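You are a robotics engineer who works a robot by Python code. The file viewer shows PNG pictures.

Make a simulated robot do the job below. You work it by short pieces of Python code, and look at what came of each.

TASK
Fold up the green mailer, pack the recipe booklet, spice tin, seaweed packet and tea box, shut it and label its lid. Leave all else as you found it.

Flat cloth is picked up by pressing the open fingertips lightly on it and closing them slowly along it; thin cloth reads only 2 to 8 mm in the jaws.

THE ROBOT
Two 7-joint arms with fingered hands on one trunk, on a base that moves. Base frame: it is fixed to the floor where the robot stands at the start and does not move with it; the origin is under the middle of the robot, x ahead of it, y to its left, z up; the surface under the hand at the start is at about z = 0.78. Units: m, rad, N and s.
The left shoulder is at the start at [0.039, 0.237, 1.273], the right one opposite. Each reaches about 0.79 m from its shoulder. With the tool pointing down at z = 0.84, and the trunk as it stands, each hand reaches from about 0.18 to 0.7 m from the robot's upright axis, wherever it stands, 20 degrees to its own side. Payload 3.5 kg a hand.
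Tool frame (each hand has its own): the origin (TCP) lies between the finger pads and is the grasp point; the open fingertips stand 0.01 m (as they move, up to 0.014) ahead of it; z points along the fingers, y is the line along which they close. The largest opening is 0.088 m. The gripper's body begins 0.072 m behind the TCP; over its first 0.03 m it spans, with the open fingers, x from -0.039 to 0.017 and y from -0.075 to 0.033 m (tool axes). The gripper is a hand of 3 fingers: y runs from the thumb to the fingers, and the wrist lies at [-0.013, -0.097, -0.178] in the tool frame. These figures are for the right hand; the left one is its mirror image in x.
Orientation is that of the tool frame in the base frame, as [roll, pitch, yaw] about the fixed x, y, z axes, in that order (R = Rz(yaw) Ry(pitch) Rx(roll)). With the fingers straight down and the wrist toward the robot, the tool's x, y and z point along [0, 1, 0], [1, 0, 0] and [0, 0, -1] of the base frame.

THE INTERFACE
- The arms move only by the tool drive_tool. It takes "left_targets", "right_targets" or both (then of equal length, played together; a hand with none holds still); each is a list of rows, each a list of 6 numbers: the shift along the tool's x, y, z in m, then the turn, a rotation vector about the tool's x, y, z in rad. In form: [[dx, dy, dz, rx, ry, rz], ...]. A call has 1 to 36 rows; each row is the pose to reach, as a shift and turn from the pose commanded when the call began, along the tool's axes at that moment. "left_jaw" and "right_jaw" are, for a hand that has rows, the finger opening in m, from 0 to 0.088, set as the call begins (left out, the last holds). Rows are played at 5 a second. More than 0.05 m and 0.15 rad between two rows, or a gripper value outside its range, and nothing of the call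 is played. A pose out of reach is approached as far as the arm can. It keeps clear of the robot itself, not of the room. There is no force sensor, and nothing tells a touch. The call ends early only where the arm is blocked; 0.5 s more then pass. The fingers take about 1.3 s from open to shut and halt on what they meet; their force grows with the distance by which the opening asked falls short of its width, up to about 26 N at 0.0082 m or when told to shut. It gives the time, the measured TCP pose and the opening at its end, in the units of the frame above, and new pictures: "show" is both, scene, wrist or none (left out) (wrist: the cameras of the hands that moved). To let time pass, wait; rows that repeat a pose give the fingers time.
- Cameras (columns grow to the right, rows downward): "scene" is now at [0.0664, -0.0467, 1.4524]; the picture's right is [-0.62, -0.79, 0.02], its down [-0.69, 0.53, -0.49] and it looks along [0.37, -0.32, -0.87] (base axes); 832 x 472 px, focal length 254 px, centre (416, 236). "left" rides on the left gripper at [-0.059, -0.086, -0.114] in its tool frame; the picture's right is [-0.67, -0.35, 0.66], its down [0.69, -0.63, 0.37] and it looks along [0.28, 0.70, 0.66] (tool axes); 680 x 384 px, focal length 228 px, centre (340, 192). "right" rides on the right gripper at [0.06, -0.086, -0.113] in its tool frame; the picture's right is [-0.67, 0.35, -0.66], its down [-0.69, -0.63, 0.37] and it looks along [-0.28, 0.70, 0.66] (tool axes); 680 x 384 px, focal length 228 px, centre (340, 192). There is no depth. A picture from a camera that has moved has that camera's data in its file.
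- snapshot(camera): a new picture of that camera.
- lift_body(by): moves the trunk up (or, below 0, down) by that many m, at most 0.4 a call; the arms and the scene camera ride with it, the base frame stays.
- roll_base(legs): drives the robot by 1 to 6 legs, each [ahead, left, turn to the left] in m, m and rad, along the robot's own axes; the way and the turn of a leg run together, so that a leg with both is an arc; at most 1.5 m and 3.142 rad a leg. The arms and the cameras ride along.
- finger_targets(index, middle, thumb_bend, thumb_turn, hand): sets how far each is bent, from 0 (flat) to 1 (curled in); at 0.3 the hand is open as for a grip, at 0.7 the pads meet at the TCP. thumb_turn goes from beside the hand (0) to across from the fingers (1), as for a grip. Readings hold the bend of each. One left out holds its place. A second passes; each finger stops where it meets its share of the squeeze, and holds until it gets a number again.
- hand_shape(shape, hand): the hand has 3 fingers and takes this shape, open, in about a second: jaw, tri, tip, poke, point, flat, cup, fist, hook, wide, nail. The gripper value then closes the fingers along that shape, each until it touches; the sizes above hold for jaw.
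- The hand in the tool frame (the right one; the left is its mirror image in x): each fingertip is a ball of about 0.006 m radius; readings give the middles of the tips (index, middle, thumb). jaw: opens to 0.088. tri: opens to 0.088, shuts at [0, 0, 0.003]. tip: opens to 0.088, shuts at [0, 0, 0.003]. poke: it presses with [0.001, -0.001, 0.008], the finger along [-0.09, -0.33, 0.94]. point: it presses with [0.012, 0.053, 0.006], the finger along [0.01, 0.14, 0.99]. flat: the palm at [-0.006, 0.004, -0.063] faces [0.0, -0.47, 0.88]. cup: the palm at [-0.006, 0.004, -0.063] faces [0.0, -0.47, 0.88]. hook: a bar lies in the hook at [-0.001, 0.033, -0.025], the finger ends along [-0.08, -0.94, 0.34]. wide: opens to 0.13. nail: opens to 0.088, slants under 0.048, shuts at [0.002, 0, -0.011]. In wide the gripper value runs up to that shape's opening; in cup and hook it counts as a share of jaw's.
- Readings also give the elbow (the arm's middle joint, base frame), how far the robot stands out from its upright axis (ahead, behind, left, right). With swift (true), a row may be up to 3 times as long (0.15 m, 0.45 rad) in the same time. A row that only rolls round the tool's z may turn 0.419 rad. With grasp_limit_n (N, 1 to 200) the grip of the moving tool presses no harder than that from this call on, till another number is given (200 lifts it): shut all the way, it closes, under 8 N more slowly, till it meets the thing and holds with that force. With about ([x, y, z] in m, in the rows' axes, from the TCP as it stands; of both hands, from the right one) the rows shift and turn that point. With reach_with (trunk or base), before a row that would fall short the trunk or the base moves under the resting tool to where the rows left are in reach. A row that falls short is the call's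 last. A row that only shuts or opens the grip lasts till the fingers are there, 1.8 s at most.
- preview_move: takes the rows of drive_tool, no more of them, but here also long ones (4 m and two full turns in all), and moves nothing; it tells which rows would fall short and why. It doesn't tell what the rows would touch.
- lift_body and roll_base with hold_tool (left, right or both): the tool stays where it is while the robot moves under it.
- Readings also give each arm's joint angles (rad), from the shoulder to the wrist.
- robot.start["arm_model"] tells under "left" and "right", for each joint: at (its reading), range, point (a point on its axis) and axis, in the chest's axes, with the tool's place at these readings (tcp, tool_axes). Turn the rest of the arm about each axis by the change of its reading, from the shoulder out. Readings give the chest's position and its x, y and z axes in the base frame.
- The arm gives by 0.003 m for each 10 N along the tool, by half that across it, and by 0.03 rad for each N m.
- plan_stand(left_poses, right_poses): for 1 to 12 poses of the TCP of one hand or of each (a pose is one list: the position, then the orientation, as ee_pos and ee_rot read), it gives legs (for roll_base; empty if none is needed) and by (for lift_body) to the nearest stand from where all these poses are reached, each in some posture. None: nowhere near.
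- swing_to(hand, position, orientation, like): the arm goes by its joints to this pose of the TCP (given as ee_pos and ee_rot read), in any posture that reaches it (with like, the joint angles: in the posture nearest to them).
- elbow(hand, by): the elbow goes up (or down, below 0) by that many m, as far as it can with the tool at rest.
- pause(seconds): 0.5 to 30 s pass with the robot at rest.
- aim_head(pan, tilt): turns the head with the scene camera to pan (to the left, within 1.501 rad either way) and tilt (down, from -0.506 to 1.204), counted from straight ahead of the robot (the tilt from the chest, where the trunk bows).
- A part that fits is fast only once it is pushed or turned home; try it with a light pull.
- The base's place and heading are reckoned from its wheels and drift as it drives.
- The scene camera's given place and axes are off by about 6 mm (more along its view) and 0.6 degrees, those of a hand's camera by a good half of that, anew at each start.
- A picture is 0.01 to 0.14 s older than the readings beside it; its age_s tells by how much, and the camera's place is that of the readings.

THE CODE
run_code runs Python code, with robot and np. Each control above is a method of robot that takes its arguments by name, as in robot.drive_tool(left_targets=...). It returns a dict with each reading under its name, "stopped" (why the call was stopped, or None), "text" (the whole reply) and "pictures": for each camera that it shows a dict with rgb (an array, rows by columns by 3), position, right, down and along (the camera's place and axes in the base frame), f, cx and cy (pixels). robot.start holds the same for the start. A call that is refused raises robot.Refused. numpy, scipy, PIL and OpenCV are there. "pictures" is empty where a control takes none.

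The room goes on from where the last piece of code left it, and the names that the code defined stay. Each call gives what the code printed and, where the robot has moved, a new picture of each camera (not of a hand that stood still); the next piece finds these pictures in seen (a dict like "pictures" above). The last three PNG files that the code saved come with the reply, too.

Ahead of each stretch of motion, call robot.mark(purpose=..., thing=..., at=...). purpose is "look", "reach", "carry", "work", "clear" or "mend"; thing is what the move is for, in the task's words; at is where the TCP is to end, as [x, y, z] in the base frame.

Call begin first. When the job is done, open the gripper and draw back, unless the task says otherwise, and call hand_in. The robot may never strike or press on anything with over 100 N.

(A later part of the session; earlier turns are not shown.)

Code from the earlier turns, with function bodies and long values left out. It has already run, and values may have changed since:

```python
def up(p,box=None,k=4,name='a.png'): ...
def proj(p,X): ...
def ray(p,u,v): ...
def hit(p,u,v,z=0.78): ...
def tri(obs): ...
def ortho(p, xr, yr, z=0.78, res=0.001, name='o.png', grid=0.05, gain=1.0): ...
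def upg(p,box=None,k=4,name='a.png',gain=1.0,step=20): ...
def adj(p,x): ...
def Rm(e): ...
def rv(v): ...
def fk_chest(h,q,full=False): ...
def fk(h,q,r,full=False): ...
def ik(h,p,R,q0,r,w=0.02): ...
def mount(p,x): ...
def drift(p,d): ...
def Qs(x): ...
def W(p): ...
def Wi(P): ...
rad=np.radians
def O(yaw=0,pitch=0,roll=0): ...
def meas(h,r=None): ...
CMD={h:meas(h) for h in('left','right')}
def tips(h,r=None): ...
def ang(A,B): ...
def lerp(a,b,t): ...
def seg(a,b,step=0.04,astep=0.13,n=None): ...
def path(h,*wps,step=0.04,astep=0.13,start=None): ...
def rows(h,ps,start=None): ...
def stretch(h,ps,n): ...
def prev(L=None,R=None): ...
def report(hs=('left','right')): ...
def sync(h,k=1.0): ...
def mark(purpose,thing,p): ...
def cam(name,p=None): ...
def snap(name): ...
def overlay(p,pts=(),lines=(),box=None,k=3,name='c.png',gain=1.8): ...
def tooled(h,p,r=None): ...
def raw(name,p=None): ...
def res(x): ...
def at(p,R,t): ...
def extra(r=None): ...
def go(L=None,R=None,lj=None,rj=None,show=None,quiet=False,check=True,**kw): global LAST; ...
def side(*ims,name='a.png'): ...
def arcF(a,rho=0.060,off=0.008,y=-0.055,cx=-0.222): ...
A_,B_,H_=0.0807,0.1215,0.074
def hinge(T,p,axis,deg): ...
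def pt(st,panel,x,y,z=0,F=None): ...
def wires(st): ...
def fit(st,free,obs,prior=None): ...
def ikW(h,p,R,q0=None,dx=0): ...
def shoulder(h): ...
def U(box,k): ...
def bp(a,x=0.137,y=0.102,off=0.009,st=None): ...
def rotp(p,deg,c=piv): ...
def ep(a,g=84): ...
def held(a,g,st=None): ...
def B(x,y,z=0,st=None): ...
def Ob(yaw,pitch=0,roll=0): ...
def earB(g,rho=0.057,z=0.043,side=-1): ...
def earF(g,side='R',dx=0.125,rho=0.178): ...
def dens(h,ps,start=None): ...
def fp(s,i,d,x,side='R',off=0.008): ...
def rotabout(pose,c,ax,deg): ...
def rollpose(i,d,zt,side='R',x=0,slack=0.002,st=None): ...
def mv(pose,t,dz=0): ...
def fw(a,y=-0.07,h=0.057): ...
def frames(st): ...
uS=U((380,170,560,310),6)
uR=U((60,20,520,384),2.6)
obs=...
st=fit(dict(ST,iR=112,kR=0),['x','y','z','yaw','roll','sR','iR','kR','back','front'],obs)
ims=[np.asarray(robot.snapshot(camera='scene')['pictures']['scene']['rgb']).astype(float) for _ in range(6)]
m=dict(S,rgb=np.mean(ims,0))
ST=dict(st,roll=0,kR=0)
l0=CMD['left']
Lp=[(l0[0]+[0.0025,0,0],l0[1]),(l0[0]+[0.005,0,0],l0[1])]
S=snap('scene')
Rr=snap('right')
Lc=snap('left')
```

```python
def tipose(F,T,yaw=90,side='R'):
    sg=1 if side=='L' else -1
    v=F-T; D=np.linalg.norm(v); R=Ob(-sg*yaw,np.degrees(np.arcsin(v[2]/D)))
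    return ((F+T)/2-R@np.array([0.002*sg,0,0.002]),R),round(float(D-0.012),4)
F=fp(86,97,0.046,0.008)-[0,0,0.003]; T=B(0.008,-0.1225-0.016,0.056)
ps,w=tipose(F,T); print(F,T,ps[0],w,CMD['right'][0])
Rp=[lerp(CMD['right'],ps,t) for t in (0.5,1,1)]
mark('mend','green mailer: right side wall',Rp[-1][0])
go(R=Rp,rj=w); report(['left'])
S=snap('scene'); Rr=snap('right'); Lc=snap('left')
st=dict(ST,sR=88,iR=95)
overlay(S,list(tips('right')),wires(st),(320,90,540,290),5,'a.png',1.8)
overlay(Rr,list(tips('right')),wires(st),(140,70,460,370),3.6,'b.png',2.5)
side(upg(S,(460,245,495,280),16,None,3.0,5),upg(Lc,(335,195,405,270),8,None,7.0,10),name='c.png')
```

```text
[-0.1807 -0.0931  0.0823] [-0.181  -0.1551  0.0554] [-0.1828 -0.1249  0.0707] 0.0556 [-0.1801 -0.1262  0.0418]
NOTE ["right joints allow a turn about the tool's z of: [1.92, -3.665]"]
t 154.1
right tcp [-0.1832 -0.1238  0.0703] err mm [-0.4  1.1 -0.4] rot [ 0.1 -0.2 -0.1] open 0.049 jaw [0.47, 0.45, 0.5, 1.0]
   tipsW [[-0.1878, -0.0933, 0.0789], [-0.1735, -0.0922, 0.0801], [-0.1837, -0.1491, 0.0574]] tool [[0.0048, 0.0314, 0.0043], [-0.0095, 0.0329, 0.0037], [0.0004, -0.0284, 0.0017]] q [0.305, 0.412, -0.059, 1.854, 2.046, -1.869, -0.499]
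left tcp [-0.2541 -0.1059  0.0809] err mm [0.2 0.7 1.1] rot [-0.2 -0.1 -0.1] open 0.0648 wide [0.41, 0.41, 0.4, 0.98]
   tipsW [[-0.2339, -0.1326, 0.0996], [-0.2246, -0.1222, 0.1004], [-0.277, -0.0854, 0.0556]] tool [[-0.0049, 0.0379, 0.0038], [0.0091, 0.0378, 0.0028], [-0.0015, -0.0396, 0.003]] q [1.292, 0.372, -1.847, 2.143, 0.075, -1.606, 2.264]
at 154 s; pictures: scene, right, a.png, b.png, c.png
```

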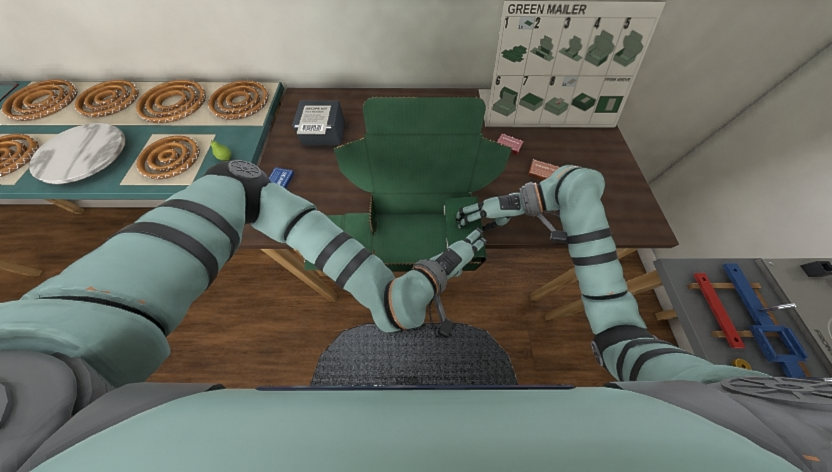

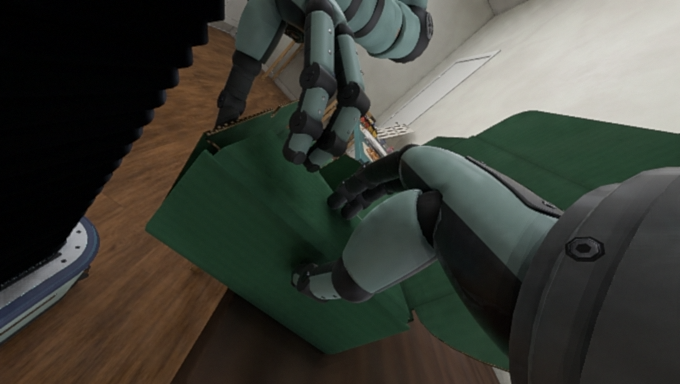

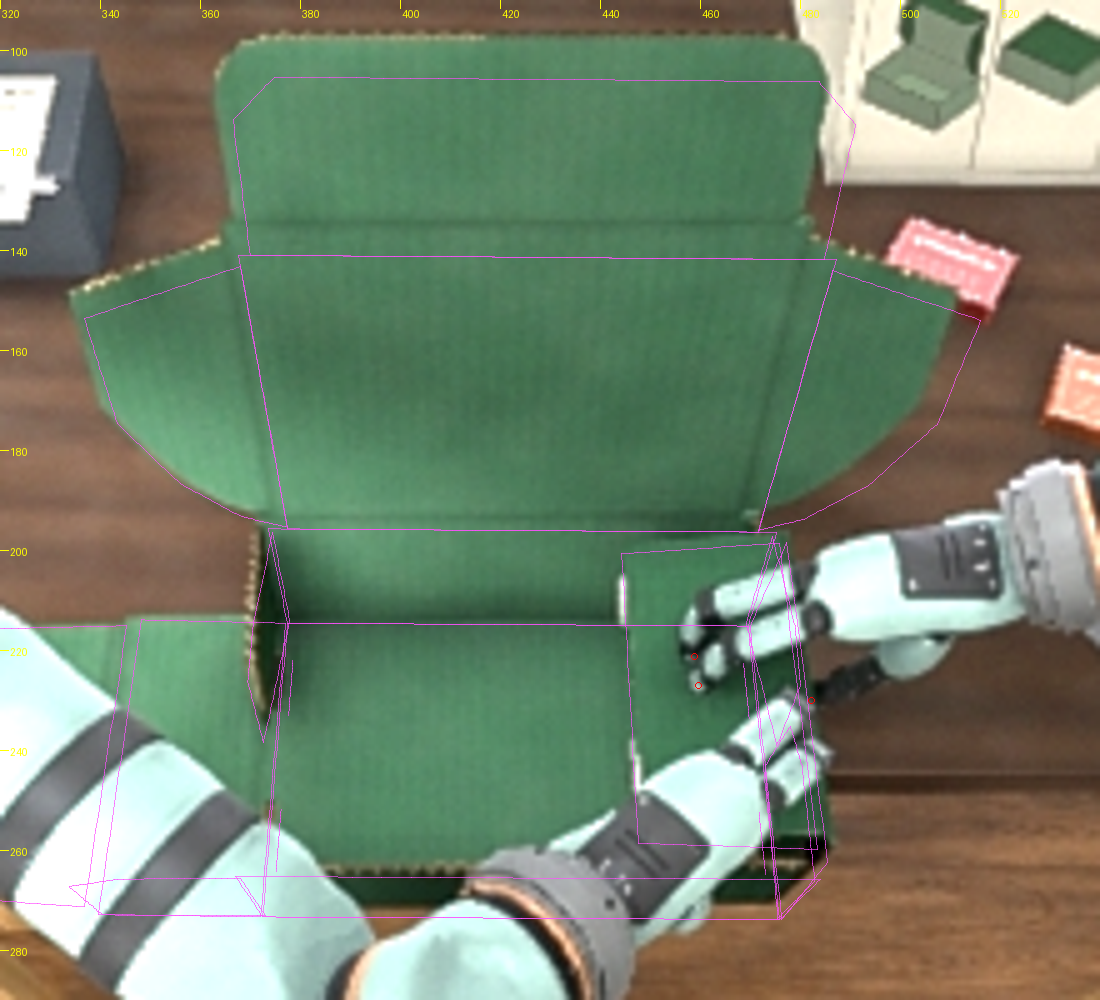

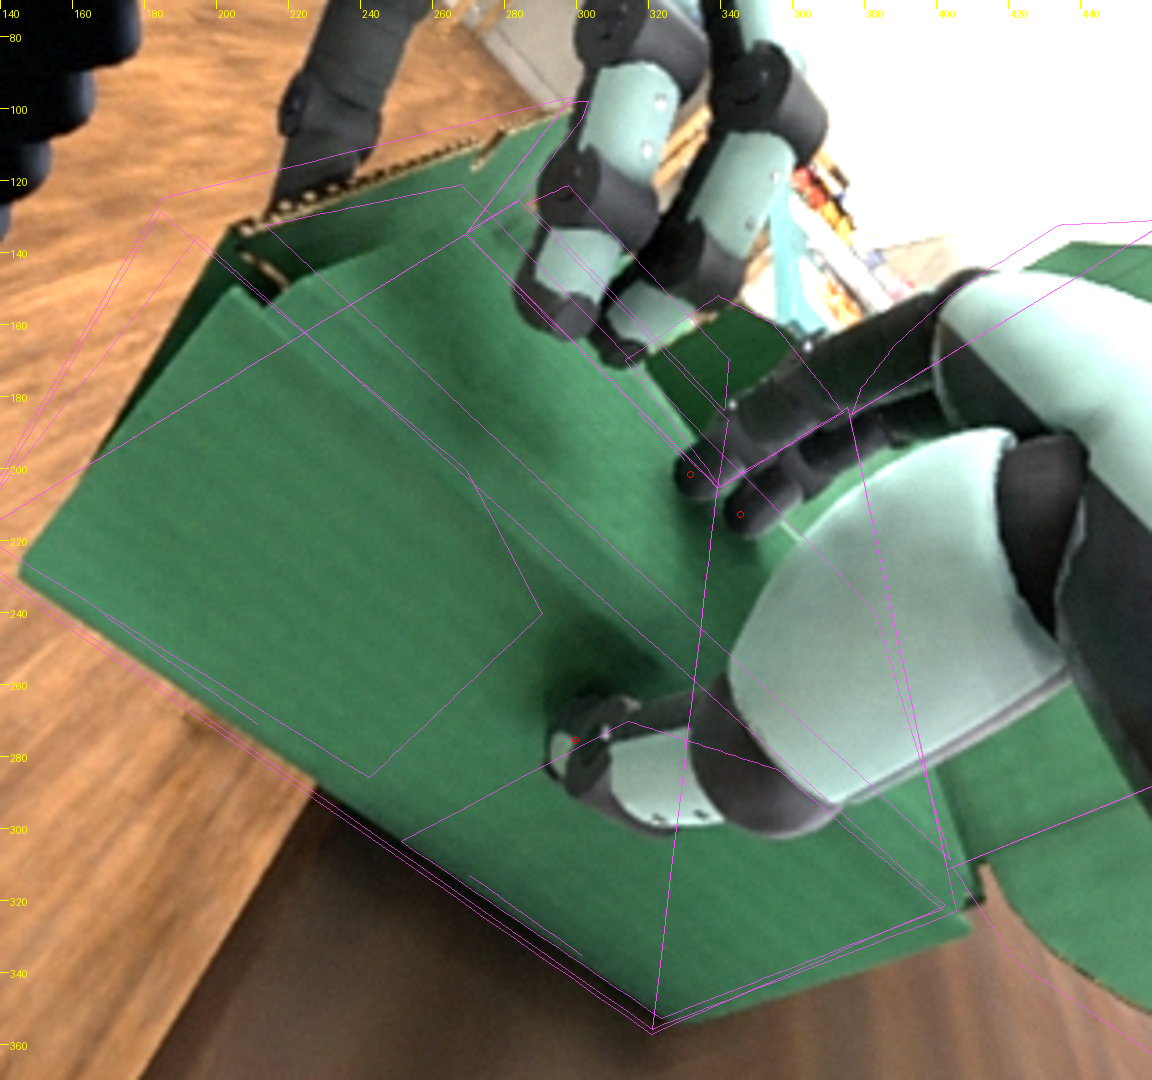

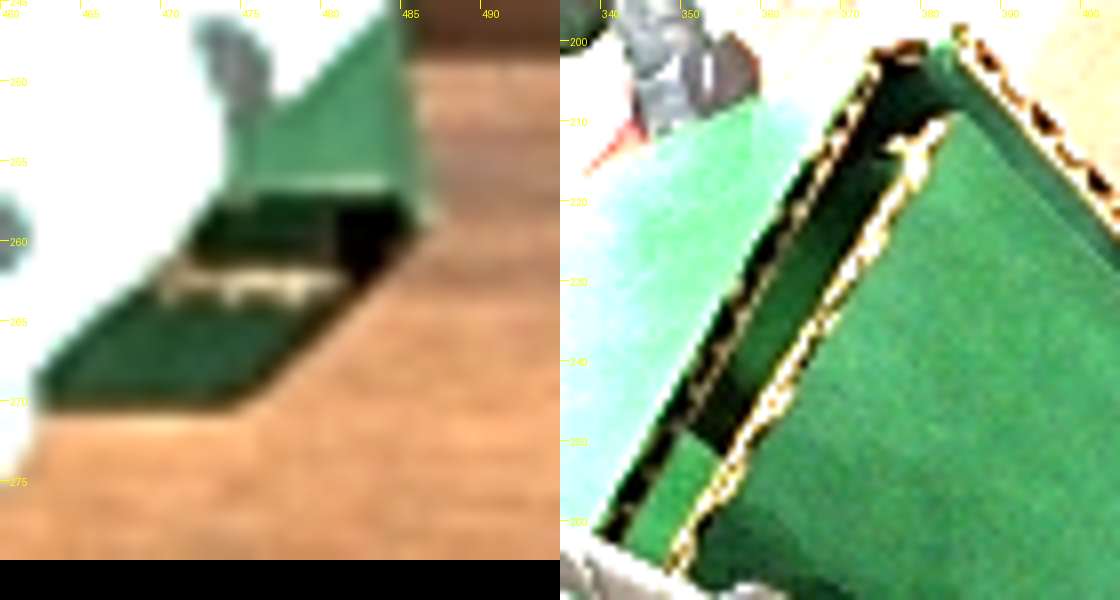

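```python
uS=U((320,90,540,290),5); uR=U((140,70,460,370),3.6)
obs=[(S,uS(70,293),'dL',0.278,0.178),(S,uS(955,293),'dR',0.278,-0.178),(S,uS(808,222),'lid',0.308,-0.1125),(S,uS(832,848),'sR',-0.0807,-0.198),(S,np.array([481.3,262.2]),'front',-0.1547,-0.1215),(S,np.array([474.7,270.3]),'front',-0.0807,-0.1215),(S,uS(125,618),'sL',0.0807,0.198),
 (Rr,uR(20,570),'sR',-0.0807,-0.1225),(Rr,uR(235,287),'sR',-0.0807,-0.198),(Rr,uR(970,926),'sR',0.0807,-0.198),(Rr,uR(232,228),'front',-0.1547,-0.1215),(Rr,uR(985,900),'back',0.1547,-0.1215),(Rr,uR(298,284),'iR',-0.077,-0.205),
 (Lc,np.array([375,202]),'iR',-0.077,-0.205),(Lc,np.array([385,199]),'sR',-0.0807,-0.198),(Lc,np.array([384,209]),'front',-0.1547,-0.1215),(S,uS(622,556),'iR',0.073,-0.279)]
st=fit(dict(ST,sR=86,iR=96,back=80),['x','y','z','yaw','roll','tilt','sR','iR','back','front'],obs)
overlay(Rr,list(tips('right')),wires(st),(140,70,460,370),3.6,'b.png',2.5)
overlay(Lc,list(tips('right')),wires(st),(230,150,480,384),4.5,'c.png',3)
```

```text
{'x': -0.1812, 'y': -0.0106, 'z': -0.0017, 'yaw': 0.2776, 'roll': -0.6082, 'tilt': -0.6823, 'sR': 82.3116, 'iR': 111.5469, 'back': 81.1681, 'front': 84.255} res [-0.3  1.2 -0.7 -1.1 -0.5  0.9 -0.7 -0.2 -0.6  0.7 -1.4  0.4  1.1 -0.8  1.5 -1.4 -0.2  0.9  0.3 -0.3 -0.4  2.  -0.2  1.1  0.4 -1.9 -0.4 -1.4  0.2 -0.6  1.7
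 -0.3 -0.   0.7]
at 154 s; pictures: b.png, c.png
```

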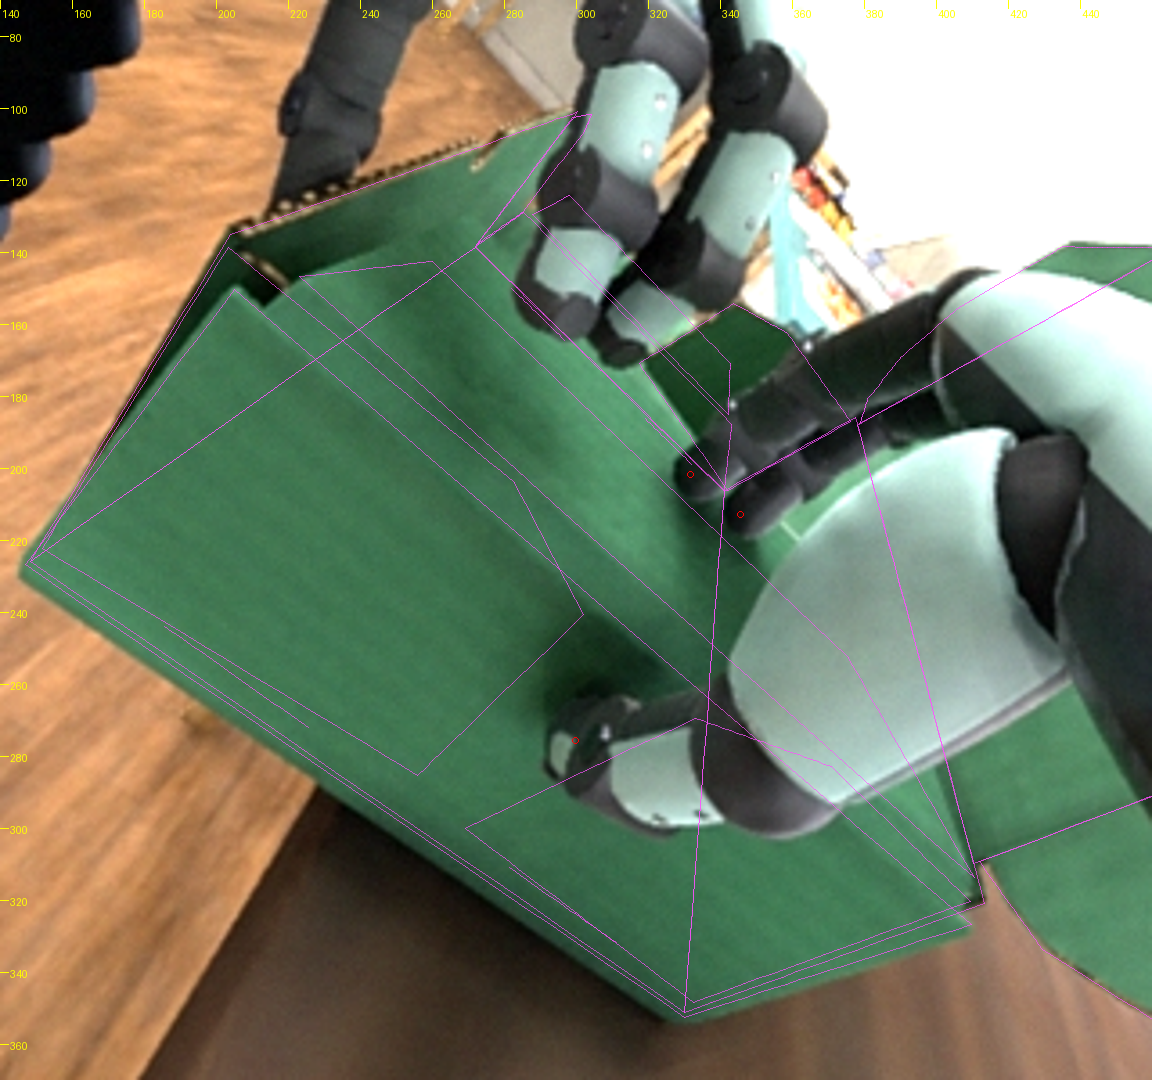

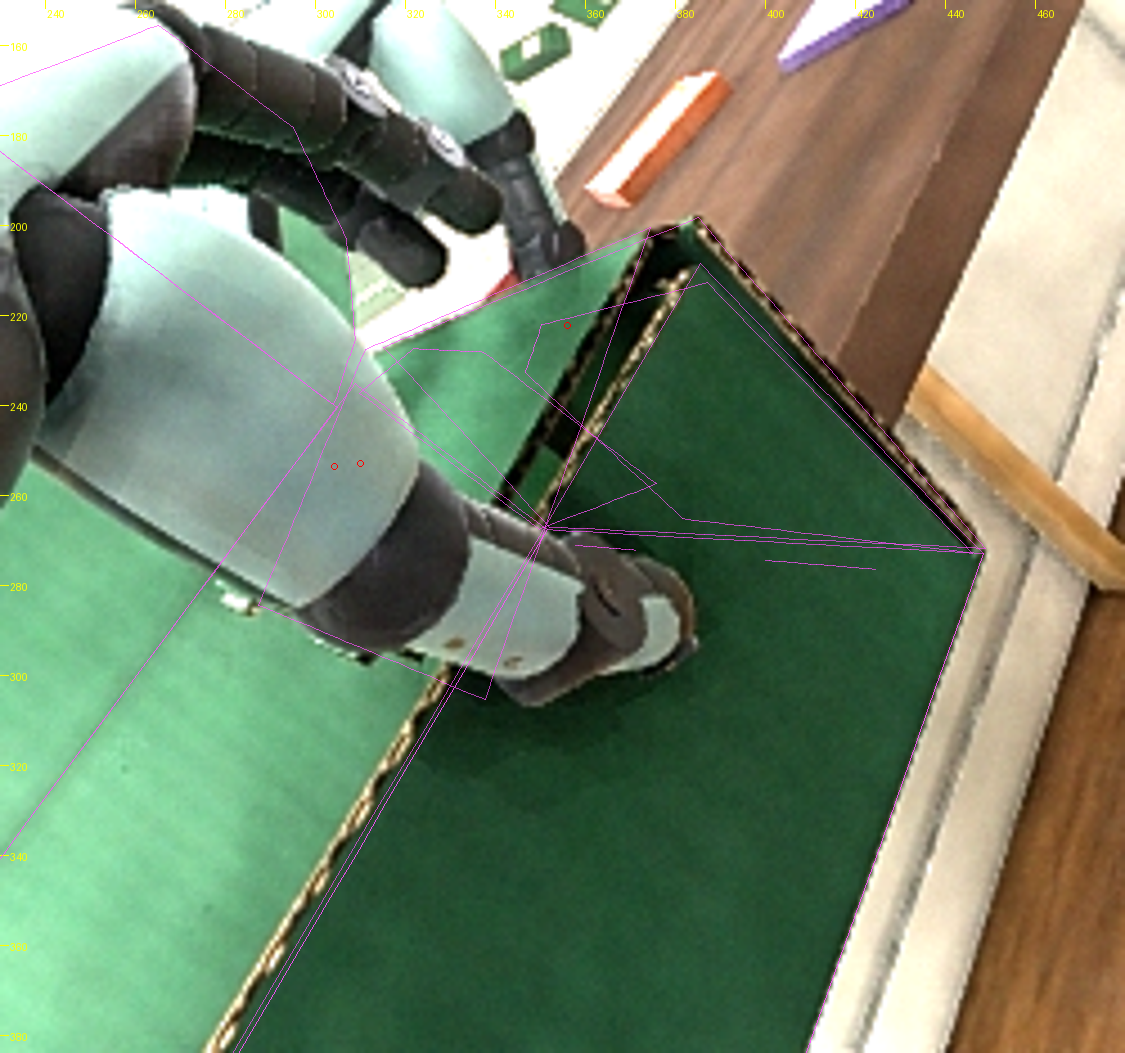

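```python
ims=[np.asarray(robot.snapshot(camera='left')['pictures']['left']['rgb']).astype(float) for _ in range(4)]
m=dict(Lc,rgb=np.mean(ims,0))
box=(325,215,385,285)
out=[]
a=upg(m,box,9,None,4.0,10)
L_=[]
for g in (85,100,115,130):
    s_=dict(st,eBR=g,iR=101); L_.append([pt(s_,'eBR',*p) for p in [(0.083,-0.12),(0.083,-0.196),(0.136,-0.196),(0.149,-0.172)]])
    print(g,np.round(proj(m,np.array(L_[-1])),0).tolist())
L_.append([pt(dict(st,eFR=90),'eFR',*p) for p in [(-0.083,-0.12),(-0.083,-0.196),(-0.136,-0.196),(-0.149,-0.172)]])
b=overlay(m,[],L_,box,9,None,4.0)
side(a,b,name='a.png'); print(Lc['position'])
```

```text
85 [[350.0, 268.0], [376.0, 258.0], [337.0, 228.0], [322.0, 228.0]]
100 [[350.0, 268.0], [367.0, 274.0], [327.0, 243.0], [315.0, 237.0]]
115 [[350.0, 268.0], [356.0, 290.0], [315.0, 259.0], [308.0, 247.0]]
130 [[350.0, 268.0], [344.0, 304.0], [304.0, 274.0], [301.0, 256.0]]
[-0.3967 -0.0505  0.1238]
at 154 s; pictures: a.png
```

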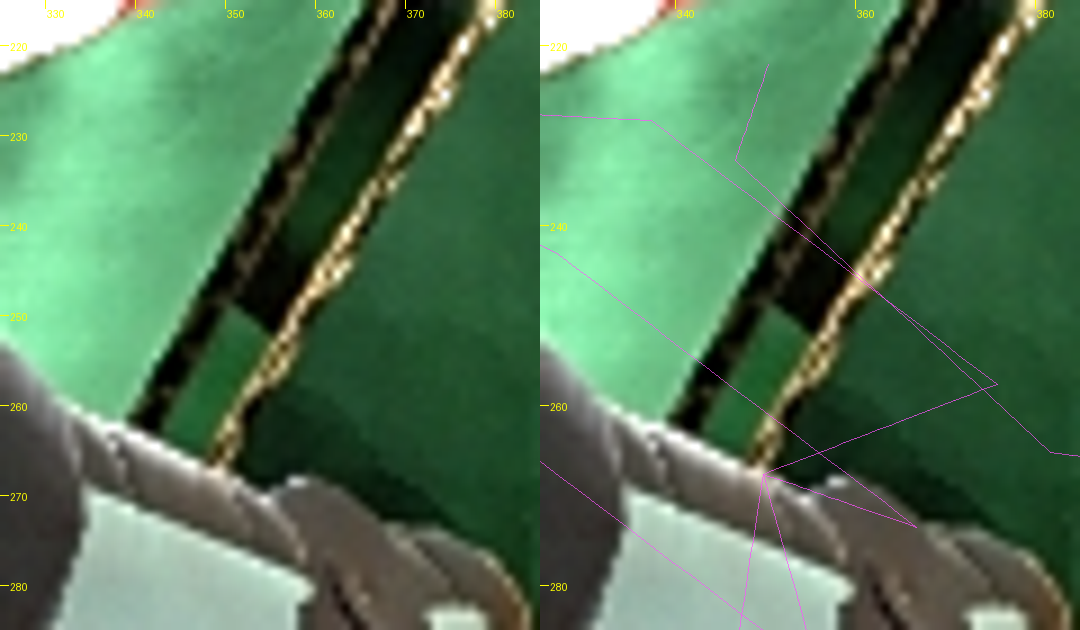

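```python
ST=dict(st,z=-0.001,roll=0,tilt=0,iR=101,eBR=91)
print('finger now',tips('right')[:2].mean(0),fp(82.3,101,0.045,0.0))
def tipF(F,pitch,w,side='R',yaw=90):
    sg=1 if side=='L' else -1
    R=Ob(-sg*yaw,pitch); return at(F,R,np.array([0.002*sg,w/2+0.006,0.0035]))
seq=[tipF(fp(s,i,0.045,0.0)-[0,0.001,dz],p,0.051) for s,i,p,dz in [(85.5,103,22,0.004),(87.5,110,20,0.004),(87.5,118,16,0.004)]]
for p,R in seq: print(np.round(p,4),np.round(p+R@[0,-0.0284,0.002],4),B(0,-0.1225,0))
l0=CMD['left']; Lp=[l0,(l0[0]+[0.001,0,0],l0[1]),(l0[0]+[0.003,0,0],l0[1])]
mark('work','green mailer: right side wall',seq[-1][0])
go(L=Lp,R=seq)
S=snap('scene'); Rr=snap('right'); Lc=snap('left')
st=dict(ST,sR=87.5,iR=118)
overlay(S,list(tips('right')),wires(st),(320,90,540,290),5,'a.png',1.8)
overlay(Rr,list(tips('right')),wires(st),(140,70,460,370),3.6,'b.png',2.5)
overlay(Lc,list(tips('right')),wires(st),(230,150,480,384),4.5,'c.png',3)
```

```text
finger now [-0.1807 -0.0927  0.0795] [-0.1808 -0.0931  0.0844]
[-0.1827 -0.1197  0.0677] [-0.1826 -0.1453  0.0553] [-0.1806 -0.1331 -0.001 ]
[-0.1827 -0.1173  0.0613] [-0.1826 -0.1433  0.0497] [-0.1806 -0.1331 -0.001 ]
[-0.1827 -0.1187  0.0568] [-0.1826 -0.1455  0.0471] [-0.1806 -0.1331 -0.001 ]
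NOTE ["left joints allow a turn about the tool's z of: [1.745, -1.222]", "right joints allow a turn about the tool's z of: [1.745, -3.665]"]
t 155.2
left tcp [-0.2524 -0.1061  0.0807] err mm [-1.1  0.5  0.9] rot [-0.2 -0.  -0.2] open 0.0656 wide [0.41, 0.41, 0.39, 0.98]
   tipsW [[-0.2322, -0.1328, 0.0994], [-0.2228, -0.1224, 0.1002], [-0.2749, -0.085, 0.0556]] tool [[-0.0049, 0.0379, 0.0038], [0.0091, 0.0378, 0.0028], [-0.0008, -0.0397, 0.0028]] q [1.297, 0.375, -1.843, 2.138, 0.073, -1.592, 2.264]
right tcp [-0.183  -0.1188  0.0599] err mm [-0.3 -0.1  3.1] rot [ 0.8 -0.2 -0.3] open 0.055 jaw [0.45, 0.44, 0.46, 1.0]
   tipsW [[-0.1863, -0.086, 0.0672], [-0.174, -0.0847, 0.0672], [-0.1822, -0.1489, 0.0473]] tool [[0.0034, 0.0335, 0.0025], [-0.0089, 0.0348, 0.0029], [-0.0008, -0.0324, 0.0034]] q [0.333, 0.424, -0.127, 1.876, 1.939, -1.874, -0.436]
at 155 s; pictures: scene, right, a.png, b.png, c.png
```

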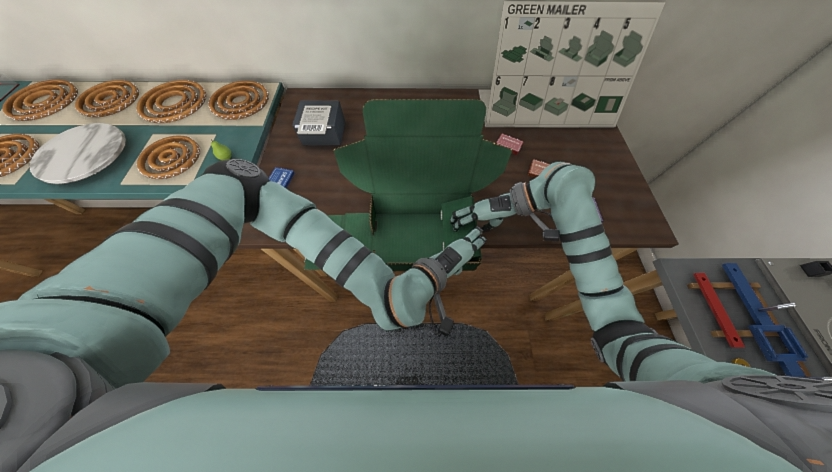

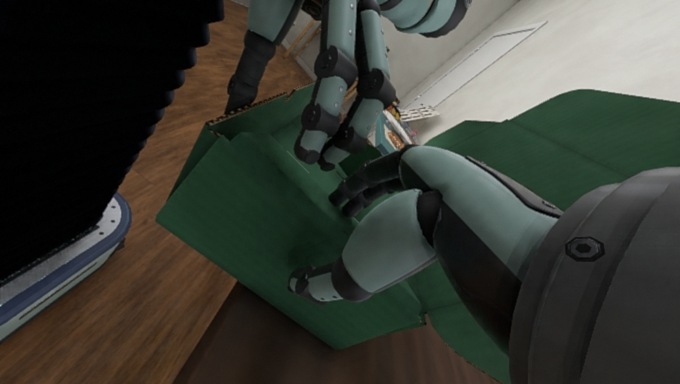

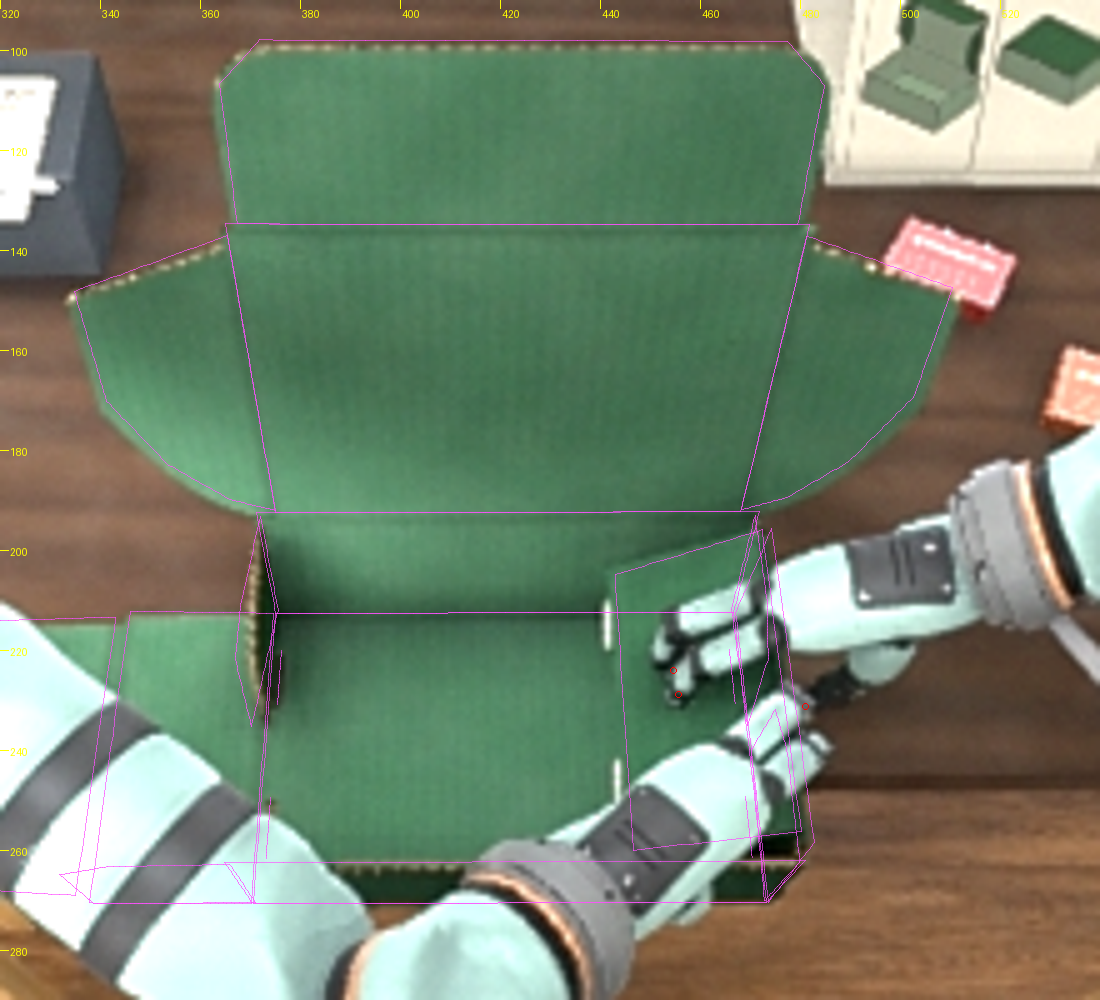

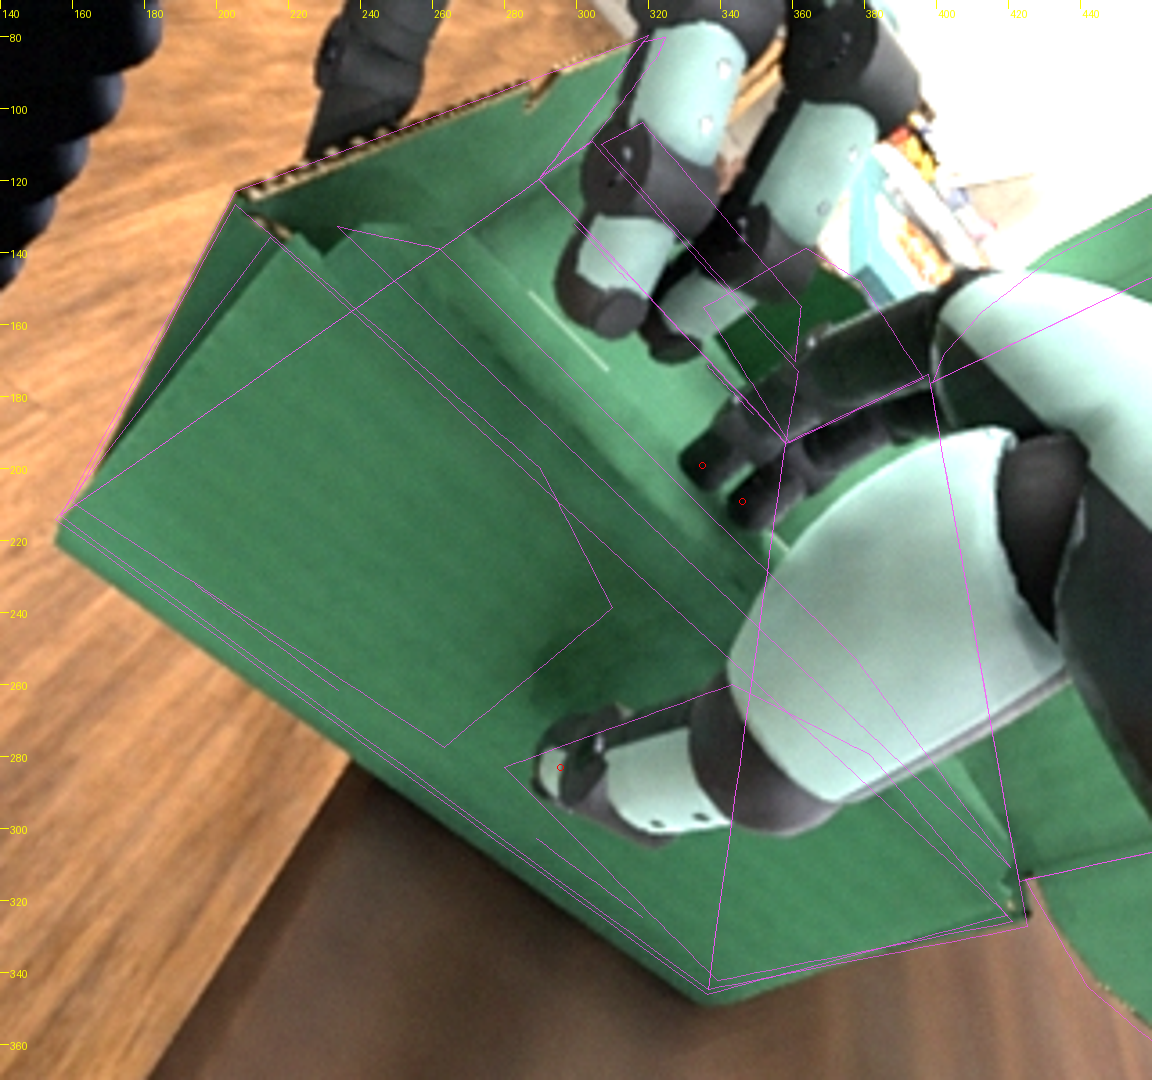

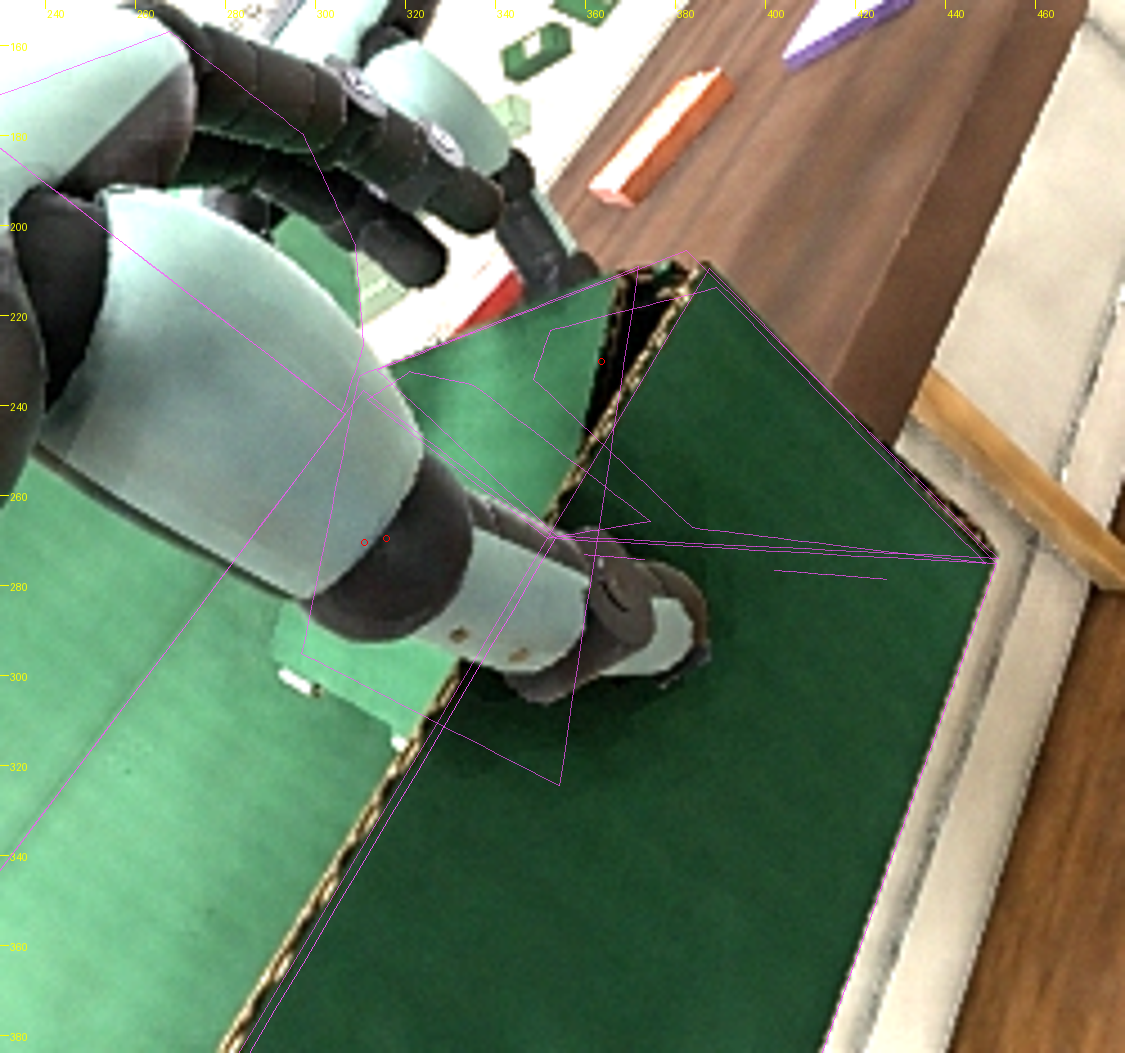

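```python
def thumbpose(Yp,z,pitch,w,x=0.0,side='R',dz=0.003):
    "thumb tip centre at Yp (inward from the outer wall's plane) and height z"
    sg=1 if side=='L' else -1
    R=Ob(-sg*90,pitch); return at(B(x,sg*(0.1225-Yp),z-dz),R,np.array([0,-(w/2+0.006),0.003]))
pA=thumbpose(-0.0125,0.037,17,0.040,x=-0.002); print(pA[0],CMD['right'][0])
Rp=[lerp(CMD['right'],pA,t) for t in (0.5,1)]
mark('work','green mailer: right side wall',pA[0])
go(R=Rp,rj=0.040); report(['left'])
S=snap('scene'); Rr=snap('right'); Lc=snap('left')
st=dict(ST,sR=88,iR=132)
overlay(S,list(tips('right')),wires(st),(320,90,540,290),5,'a.png',1.8)
overlay(Rr,list(tips('right')),wires(st),(140,70,460,370),3.6,'b.png',2.5)
overlay(Lc,list(tips('right')),wires(st),(230,150,480,384),4.5,'c.png',3)
```

```text
[-0.1827 -0.1216  0.0435] [-0.1827 -0.1187  0.0568]
NOTE ["right joints allow a turn about the tool's z of: [1.745, -3.665]"]
t 156.1
right tcp [-0.1829 -0.1199  0.0454] err mm [-0.3  1.7  1.9] rot [ 0.6 -0.4 -0.1] open 0.0479 jaw [0.45, 0.44, 0.52, 1.0]
   tipsW [[-0.1885, -0.088, 0.053], [-0.1742, -0.0859, 0.0532], [-0.1832, -0.1431, 0.0363]] tool [[0.0054, 0.0328, 0.0024], [-0.0089, 0.0348, 0.0029], [0.0004, -0.0248, 0.0017]] q [0.311, 0.405, -0.12, 1.843, 1.929, -1.866, -0.497]
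left tcp [-0.2519 -0.1059  0.0806] err mm [-0.6  0.7  0.8] rot [-0.3 -0.1 -0.2] open 0.061 wide [0.41, 0.41, 0.44, 1.0]
   tipsW [[-0.2317, -0.1327, 0.0994], [-0.2224, -0.1222, 0.1001], [-0.2723, -0.0838, 0.0565]] tool [[-0.0049, 0.0379, 0.0038], [0.0091, 0.0378, 0.0028], [0.0014, -0.0384, 0.0023]] q [1.295, 0.375, -1.843, 2.136, 0.072, -1.592, 2.264]
at 156 s; pictures: scene, right, a.png, b.png, c.png
```

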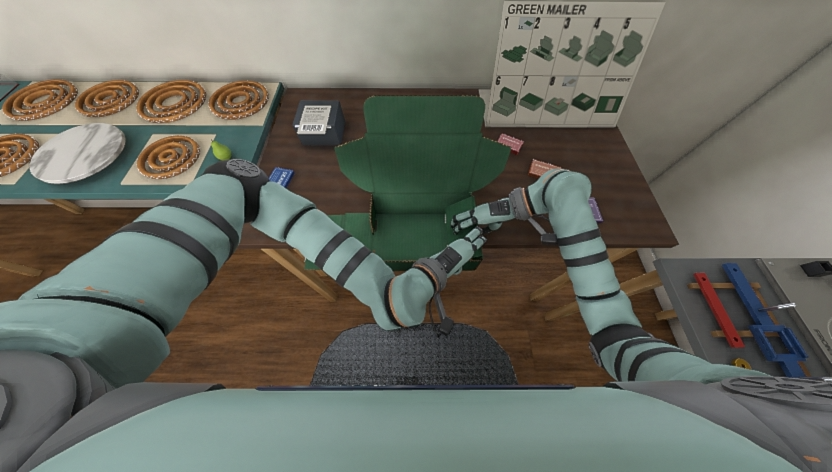

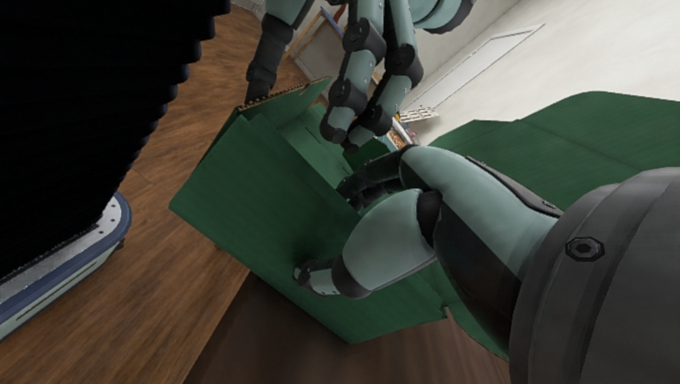

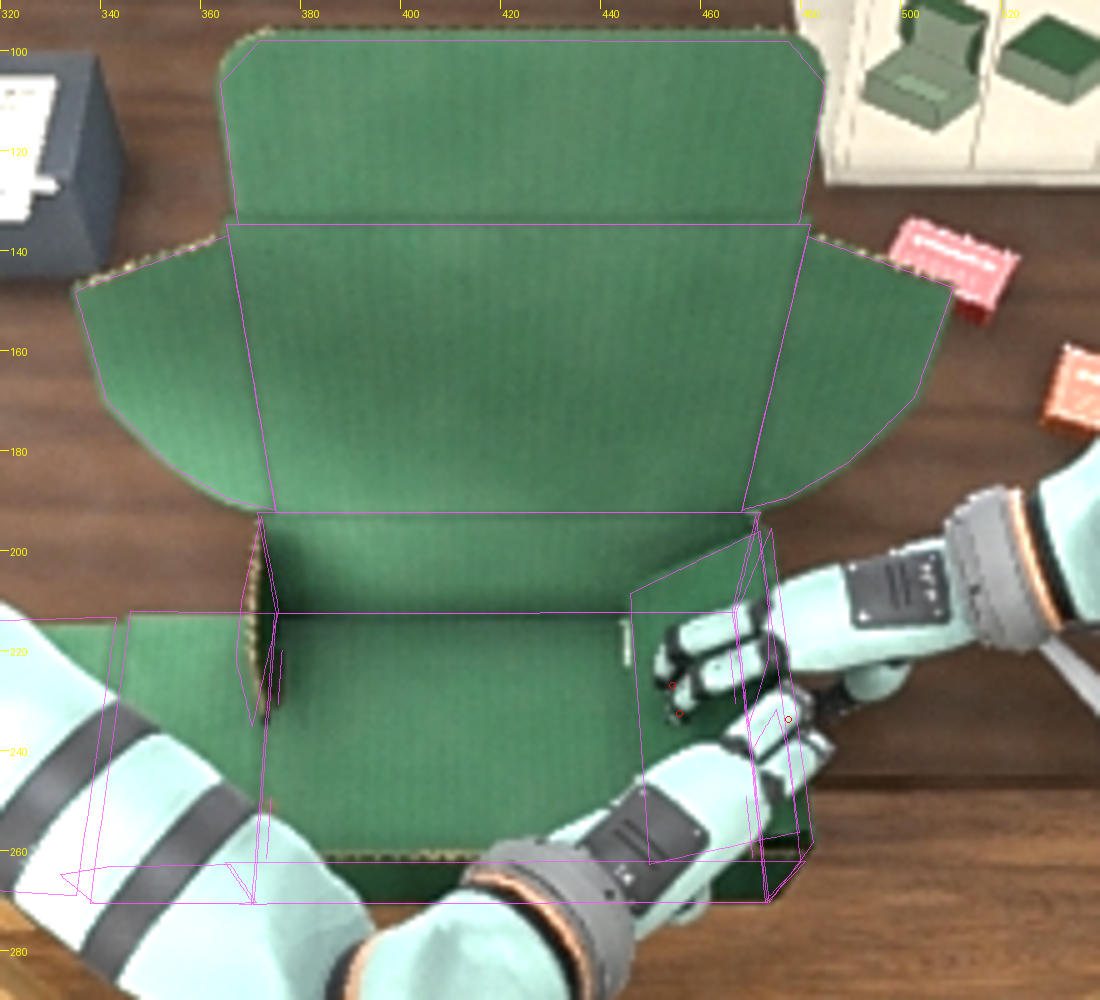

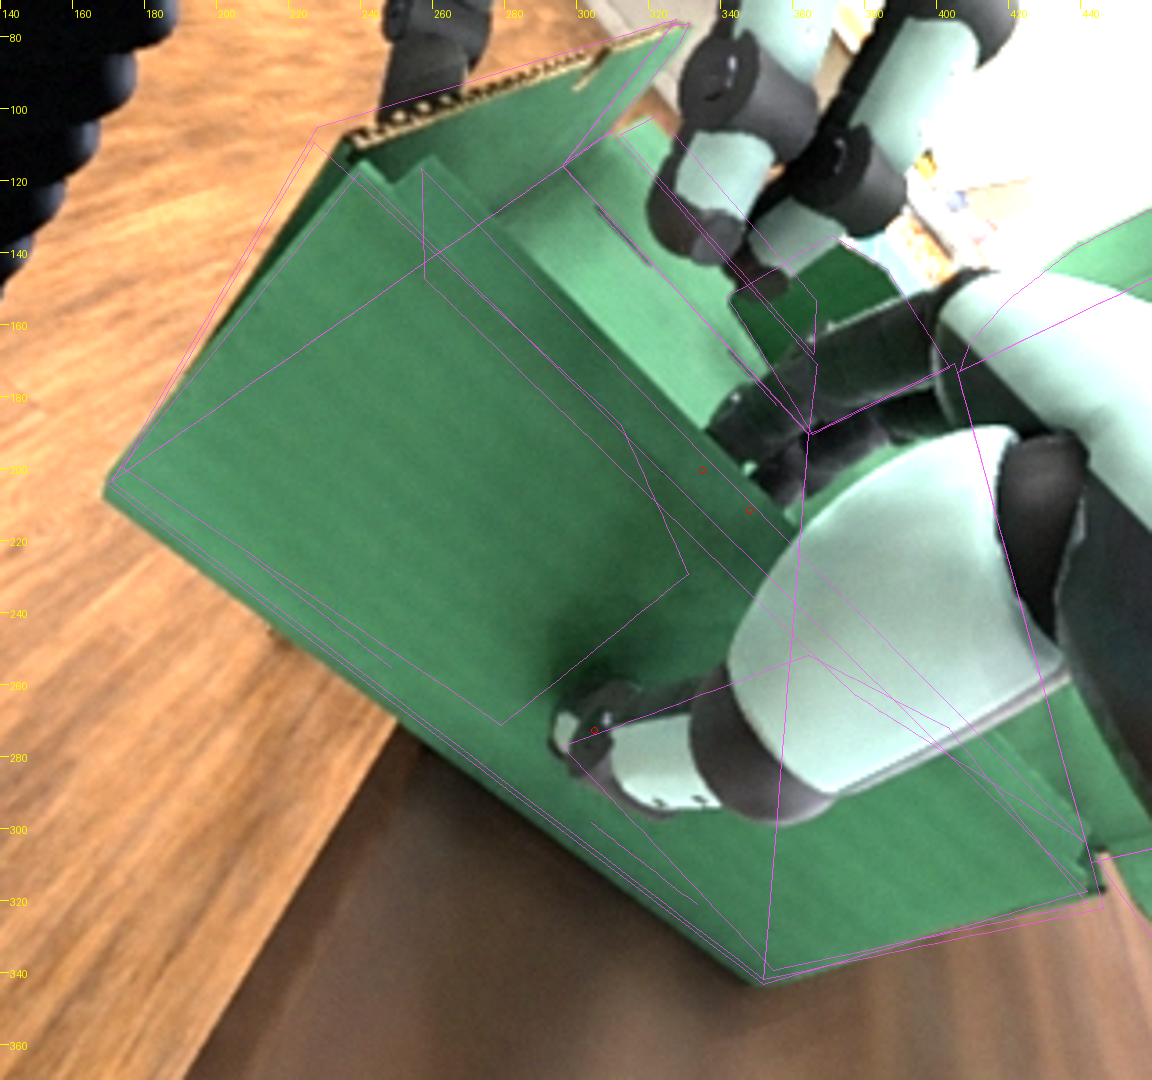

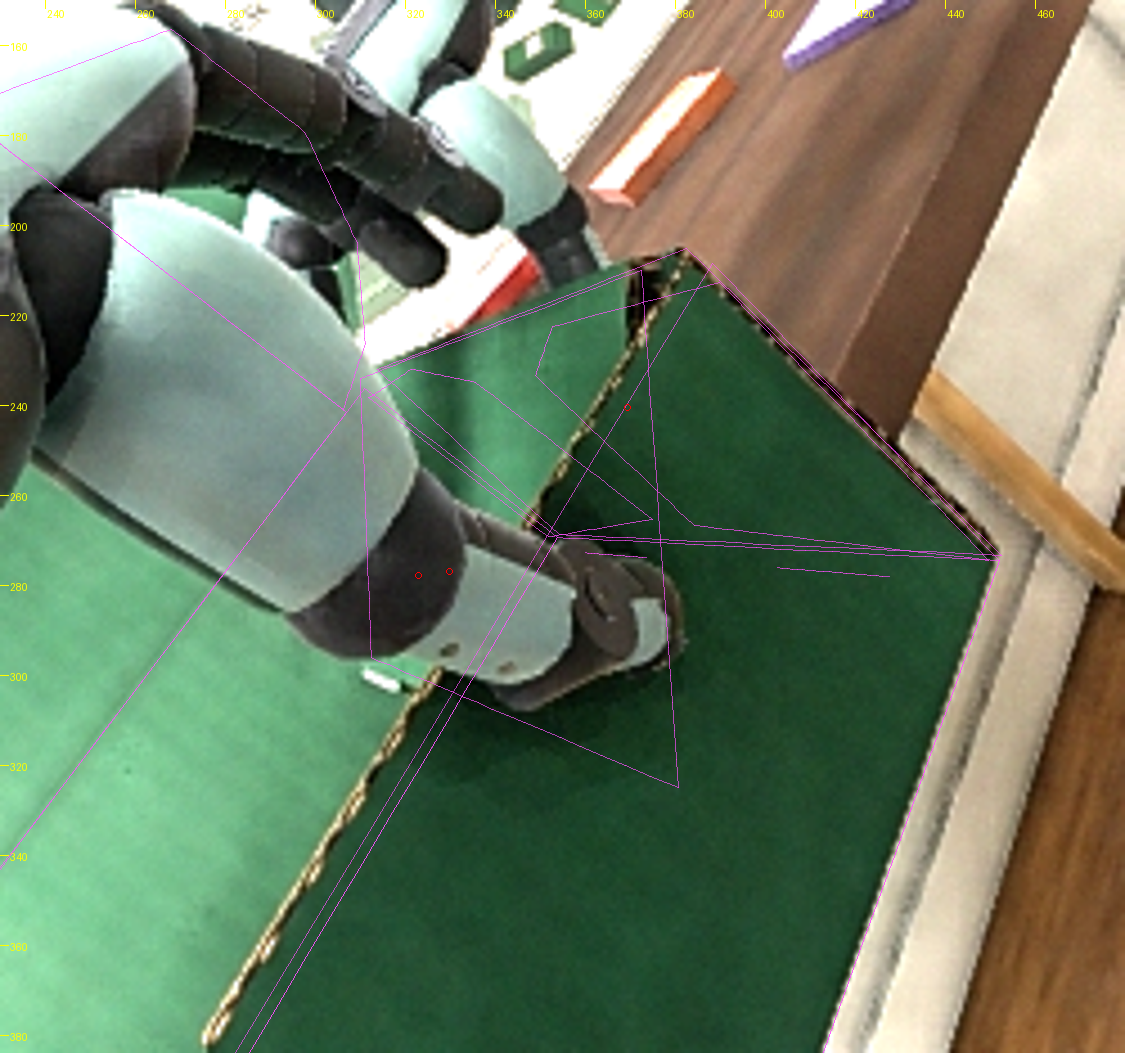

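```python
ST.update(front=88,back=80.7)
pB=thumbpose(-0.0105,0.036,4,0.017,x=-0.002,dz=0.002); print(pB[0],CMD['right'][0])
Rp=[lerp(CMD['right'],pB,t) for t in (0.6,1)]
mark('work','green mailer: right side wall',pB[0])
go(R=Rp,rj=0.017); report(['left'])
S=snap('scene'); Rr=snap('right'); Lc=snap('left')
st=dict(ST,sR=88,iR=156)
overlay(S,list(tips('right')),wires(st),(400,170,520,290),8,'a.png',1.8)
overlay(Rr,list(tips('right')),wires(st),(140,70,480,370),3.4,'b.png',2.5)
```

```text
[-0.1826 -0.1294  0.037 ] [-0.1827 -0.1216  0.0435]
NOTE ["right joints allow a turn about the tool's z of: [1.745, -3.84]"]
t 157.1
right tcp [-0.1851 -0.1249  0.0442] err mm [-2.5  4.4  7.2] rot [ 1.7 -0.6  0.1] open 0.049 jaw [0.43, 0.42, 0.53, 1.0]
   tipsW [[-0.1904, -0.0891, 0.0452], [-0.1752, -0.0875, 0.0453], [-0.1844, -0.1487, 0.0395]] tool [[0.0051, 0.0358, 0.0025], [-0.0101, 0.0373, 0.0027], [-0.0005, -0.0241, 0.0023]] q [0.372, 0.456, -0.211, 1.906, 1.817, -1.934, -0.328]
left tcp [-0.2518 -0.1045  0.0795] err mm [-0.5  2.1 -0.3] rot [-0.3 -0.1 -0.2] open 0.0615 wide [0.41, 0.41, 0.43, 0.99]
   tipsW [[-0.2316, -0.1312, 0.0983], [-0.2222, -0.1208, 0.099], [-0.2722, -0.0824, 0.0554]] tool [[-0.0049, 0.0379, 0.0038], [0.0091, 0.0378, 0.0028], [0.0014, -0.0384, 0.0023]] q [1.299, 0.377, -1.843, 2.138, 0.073, -1.592, 2.264]
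at 157 s; pictures: scene, right, a.png, b.png
```

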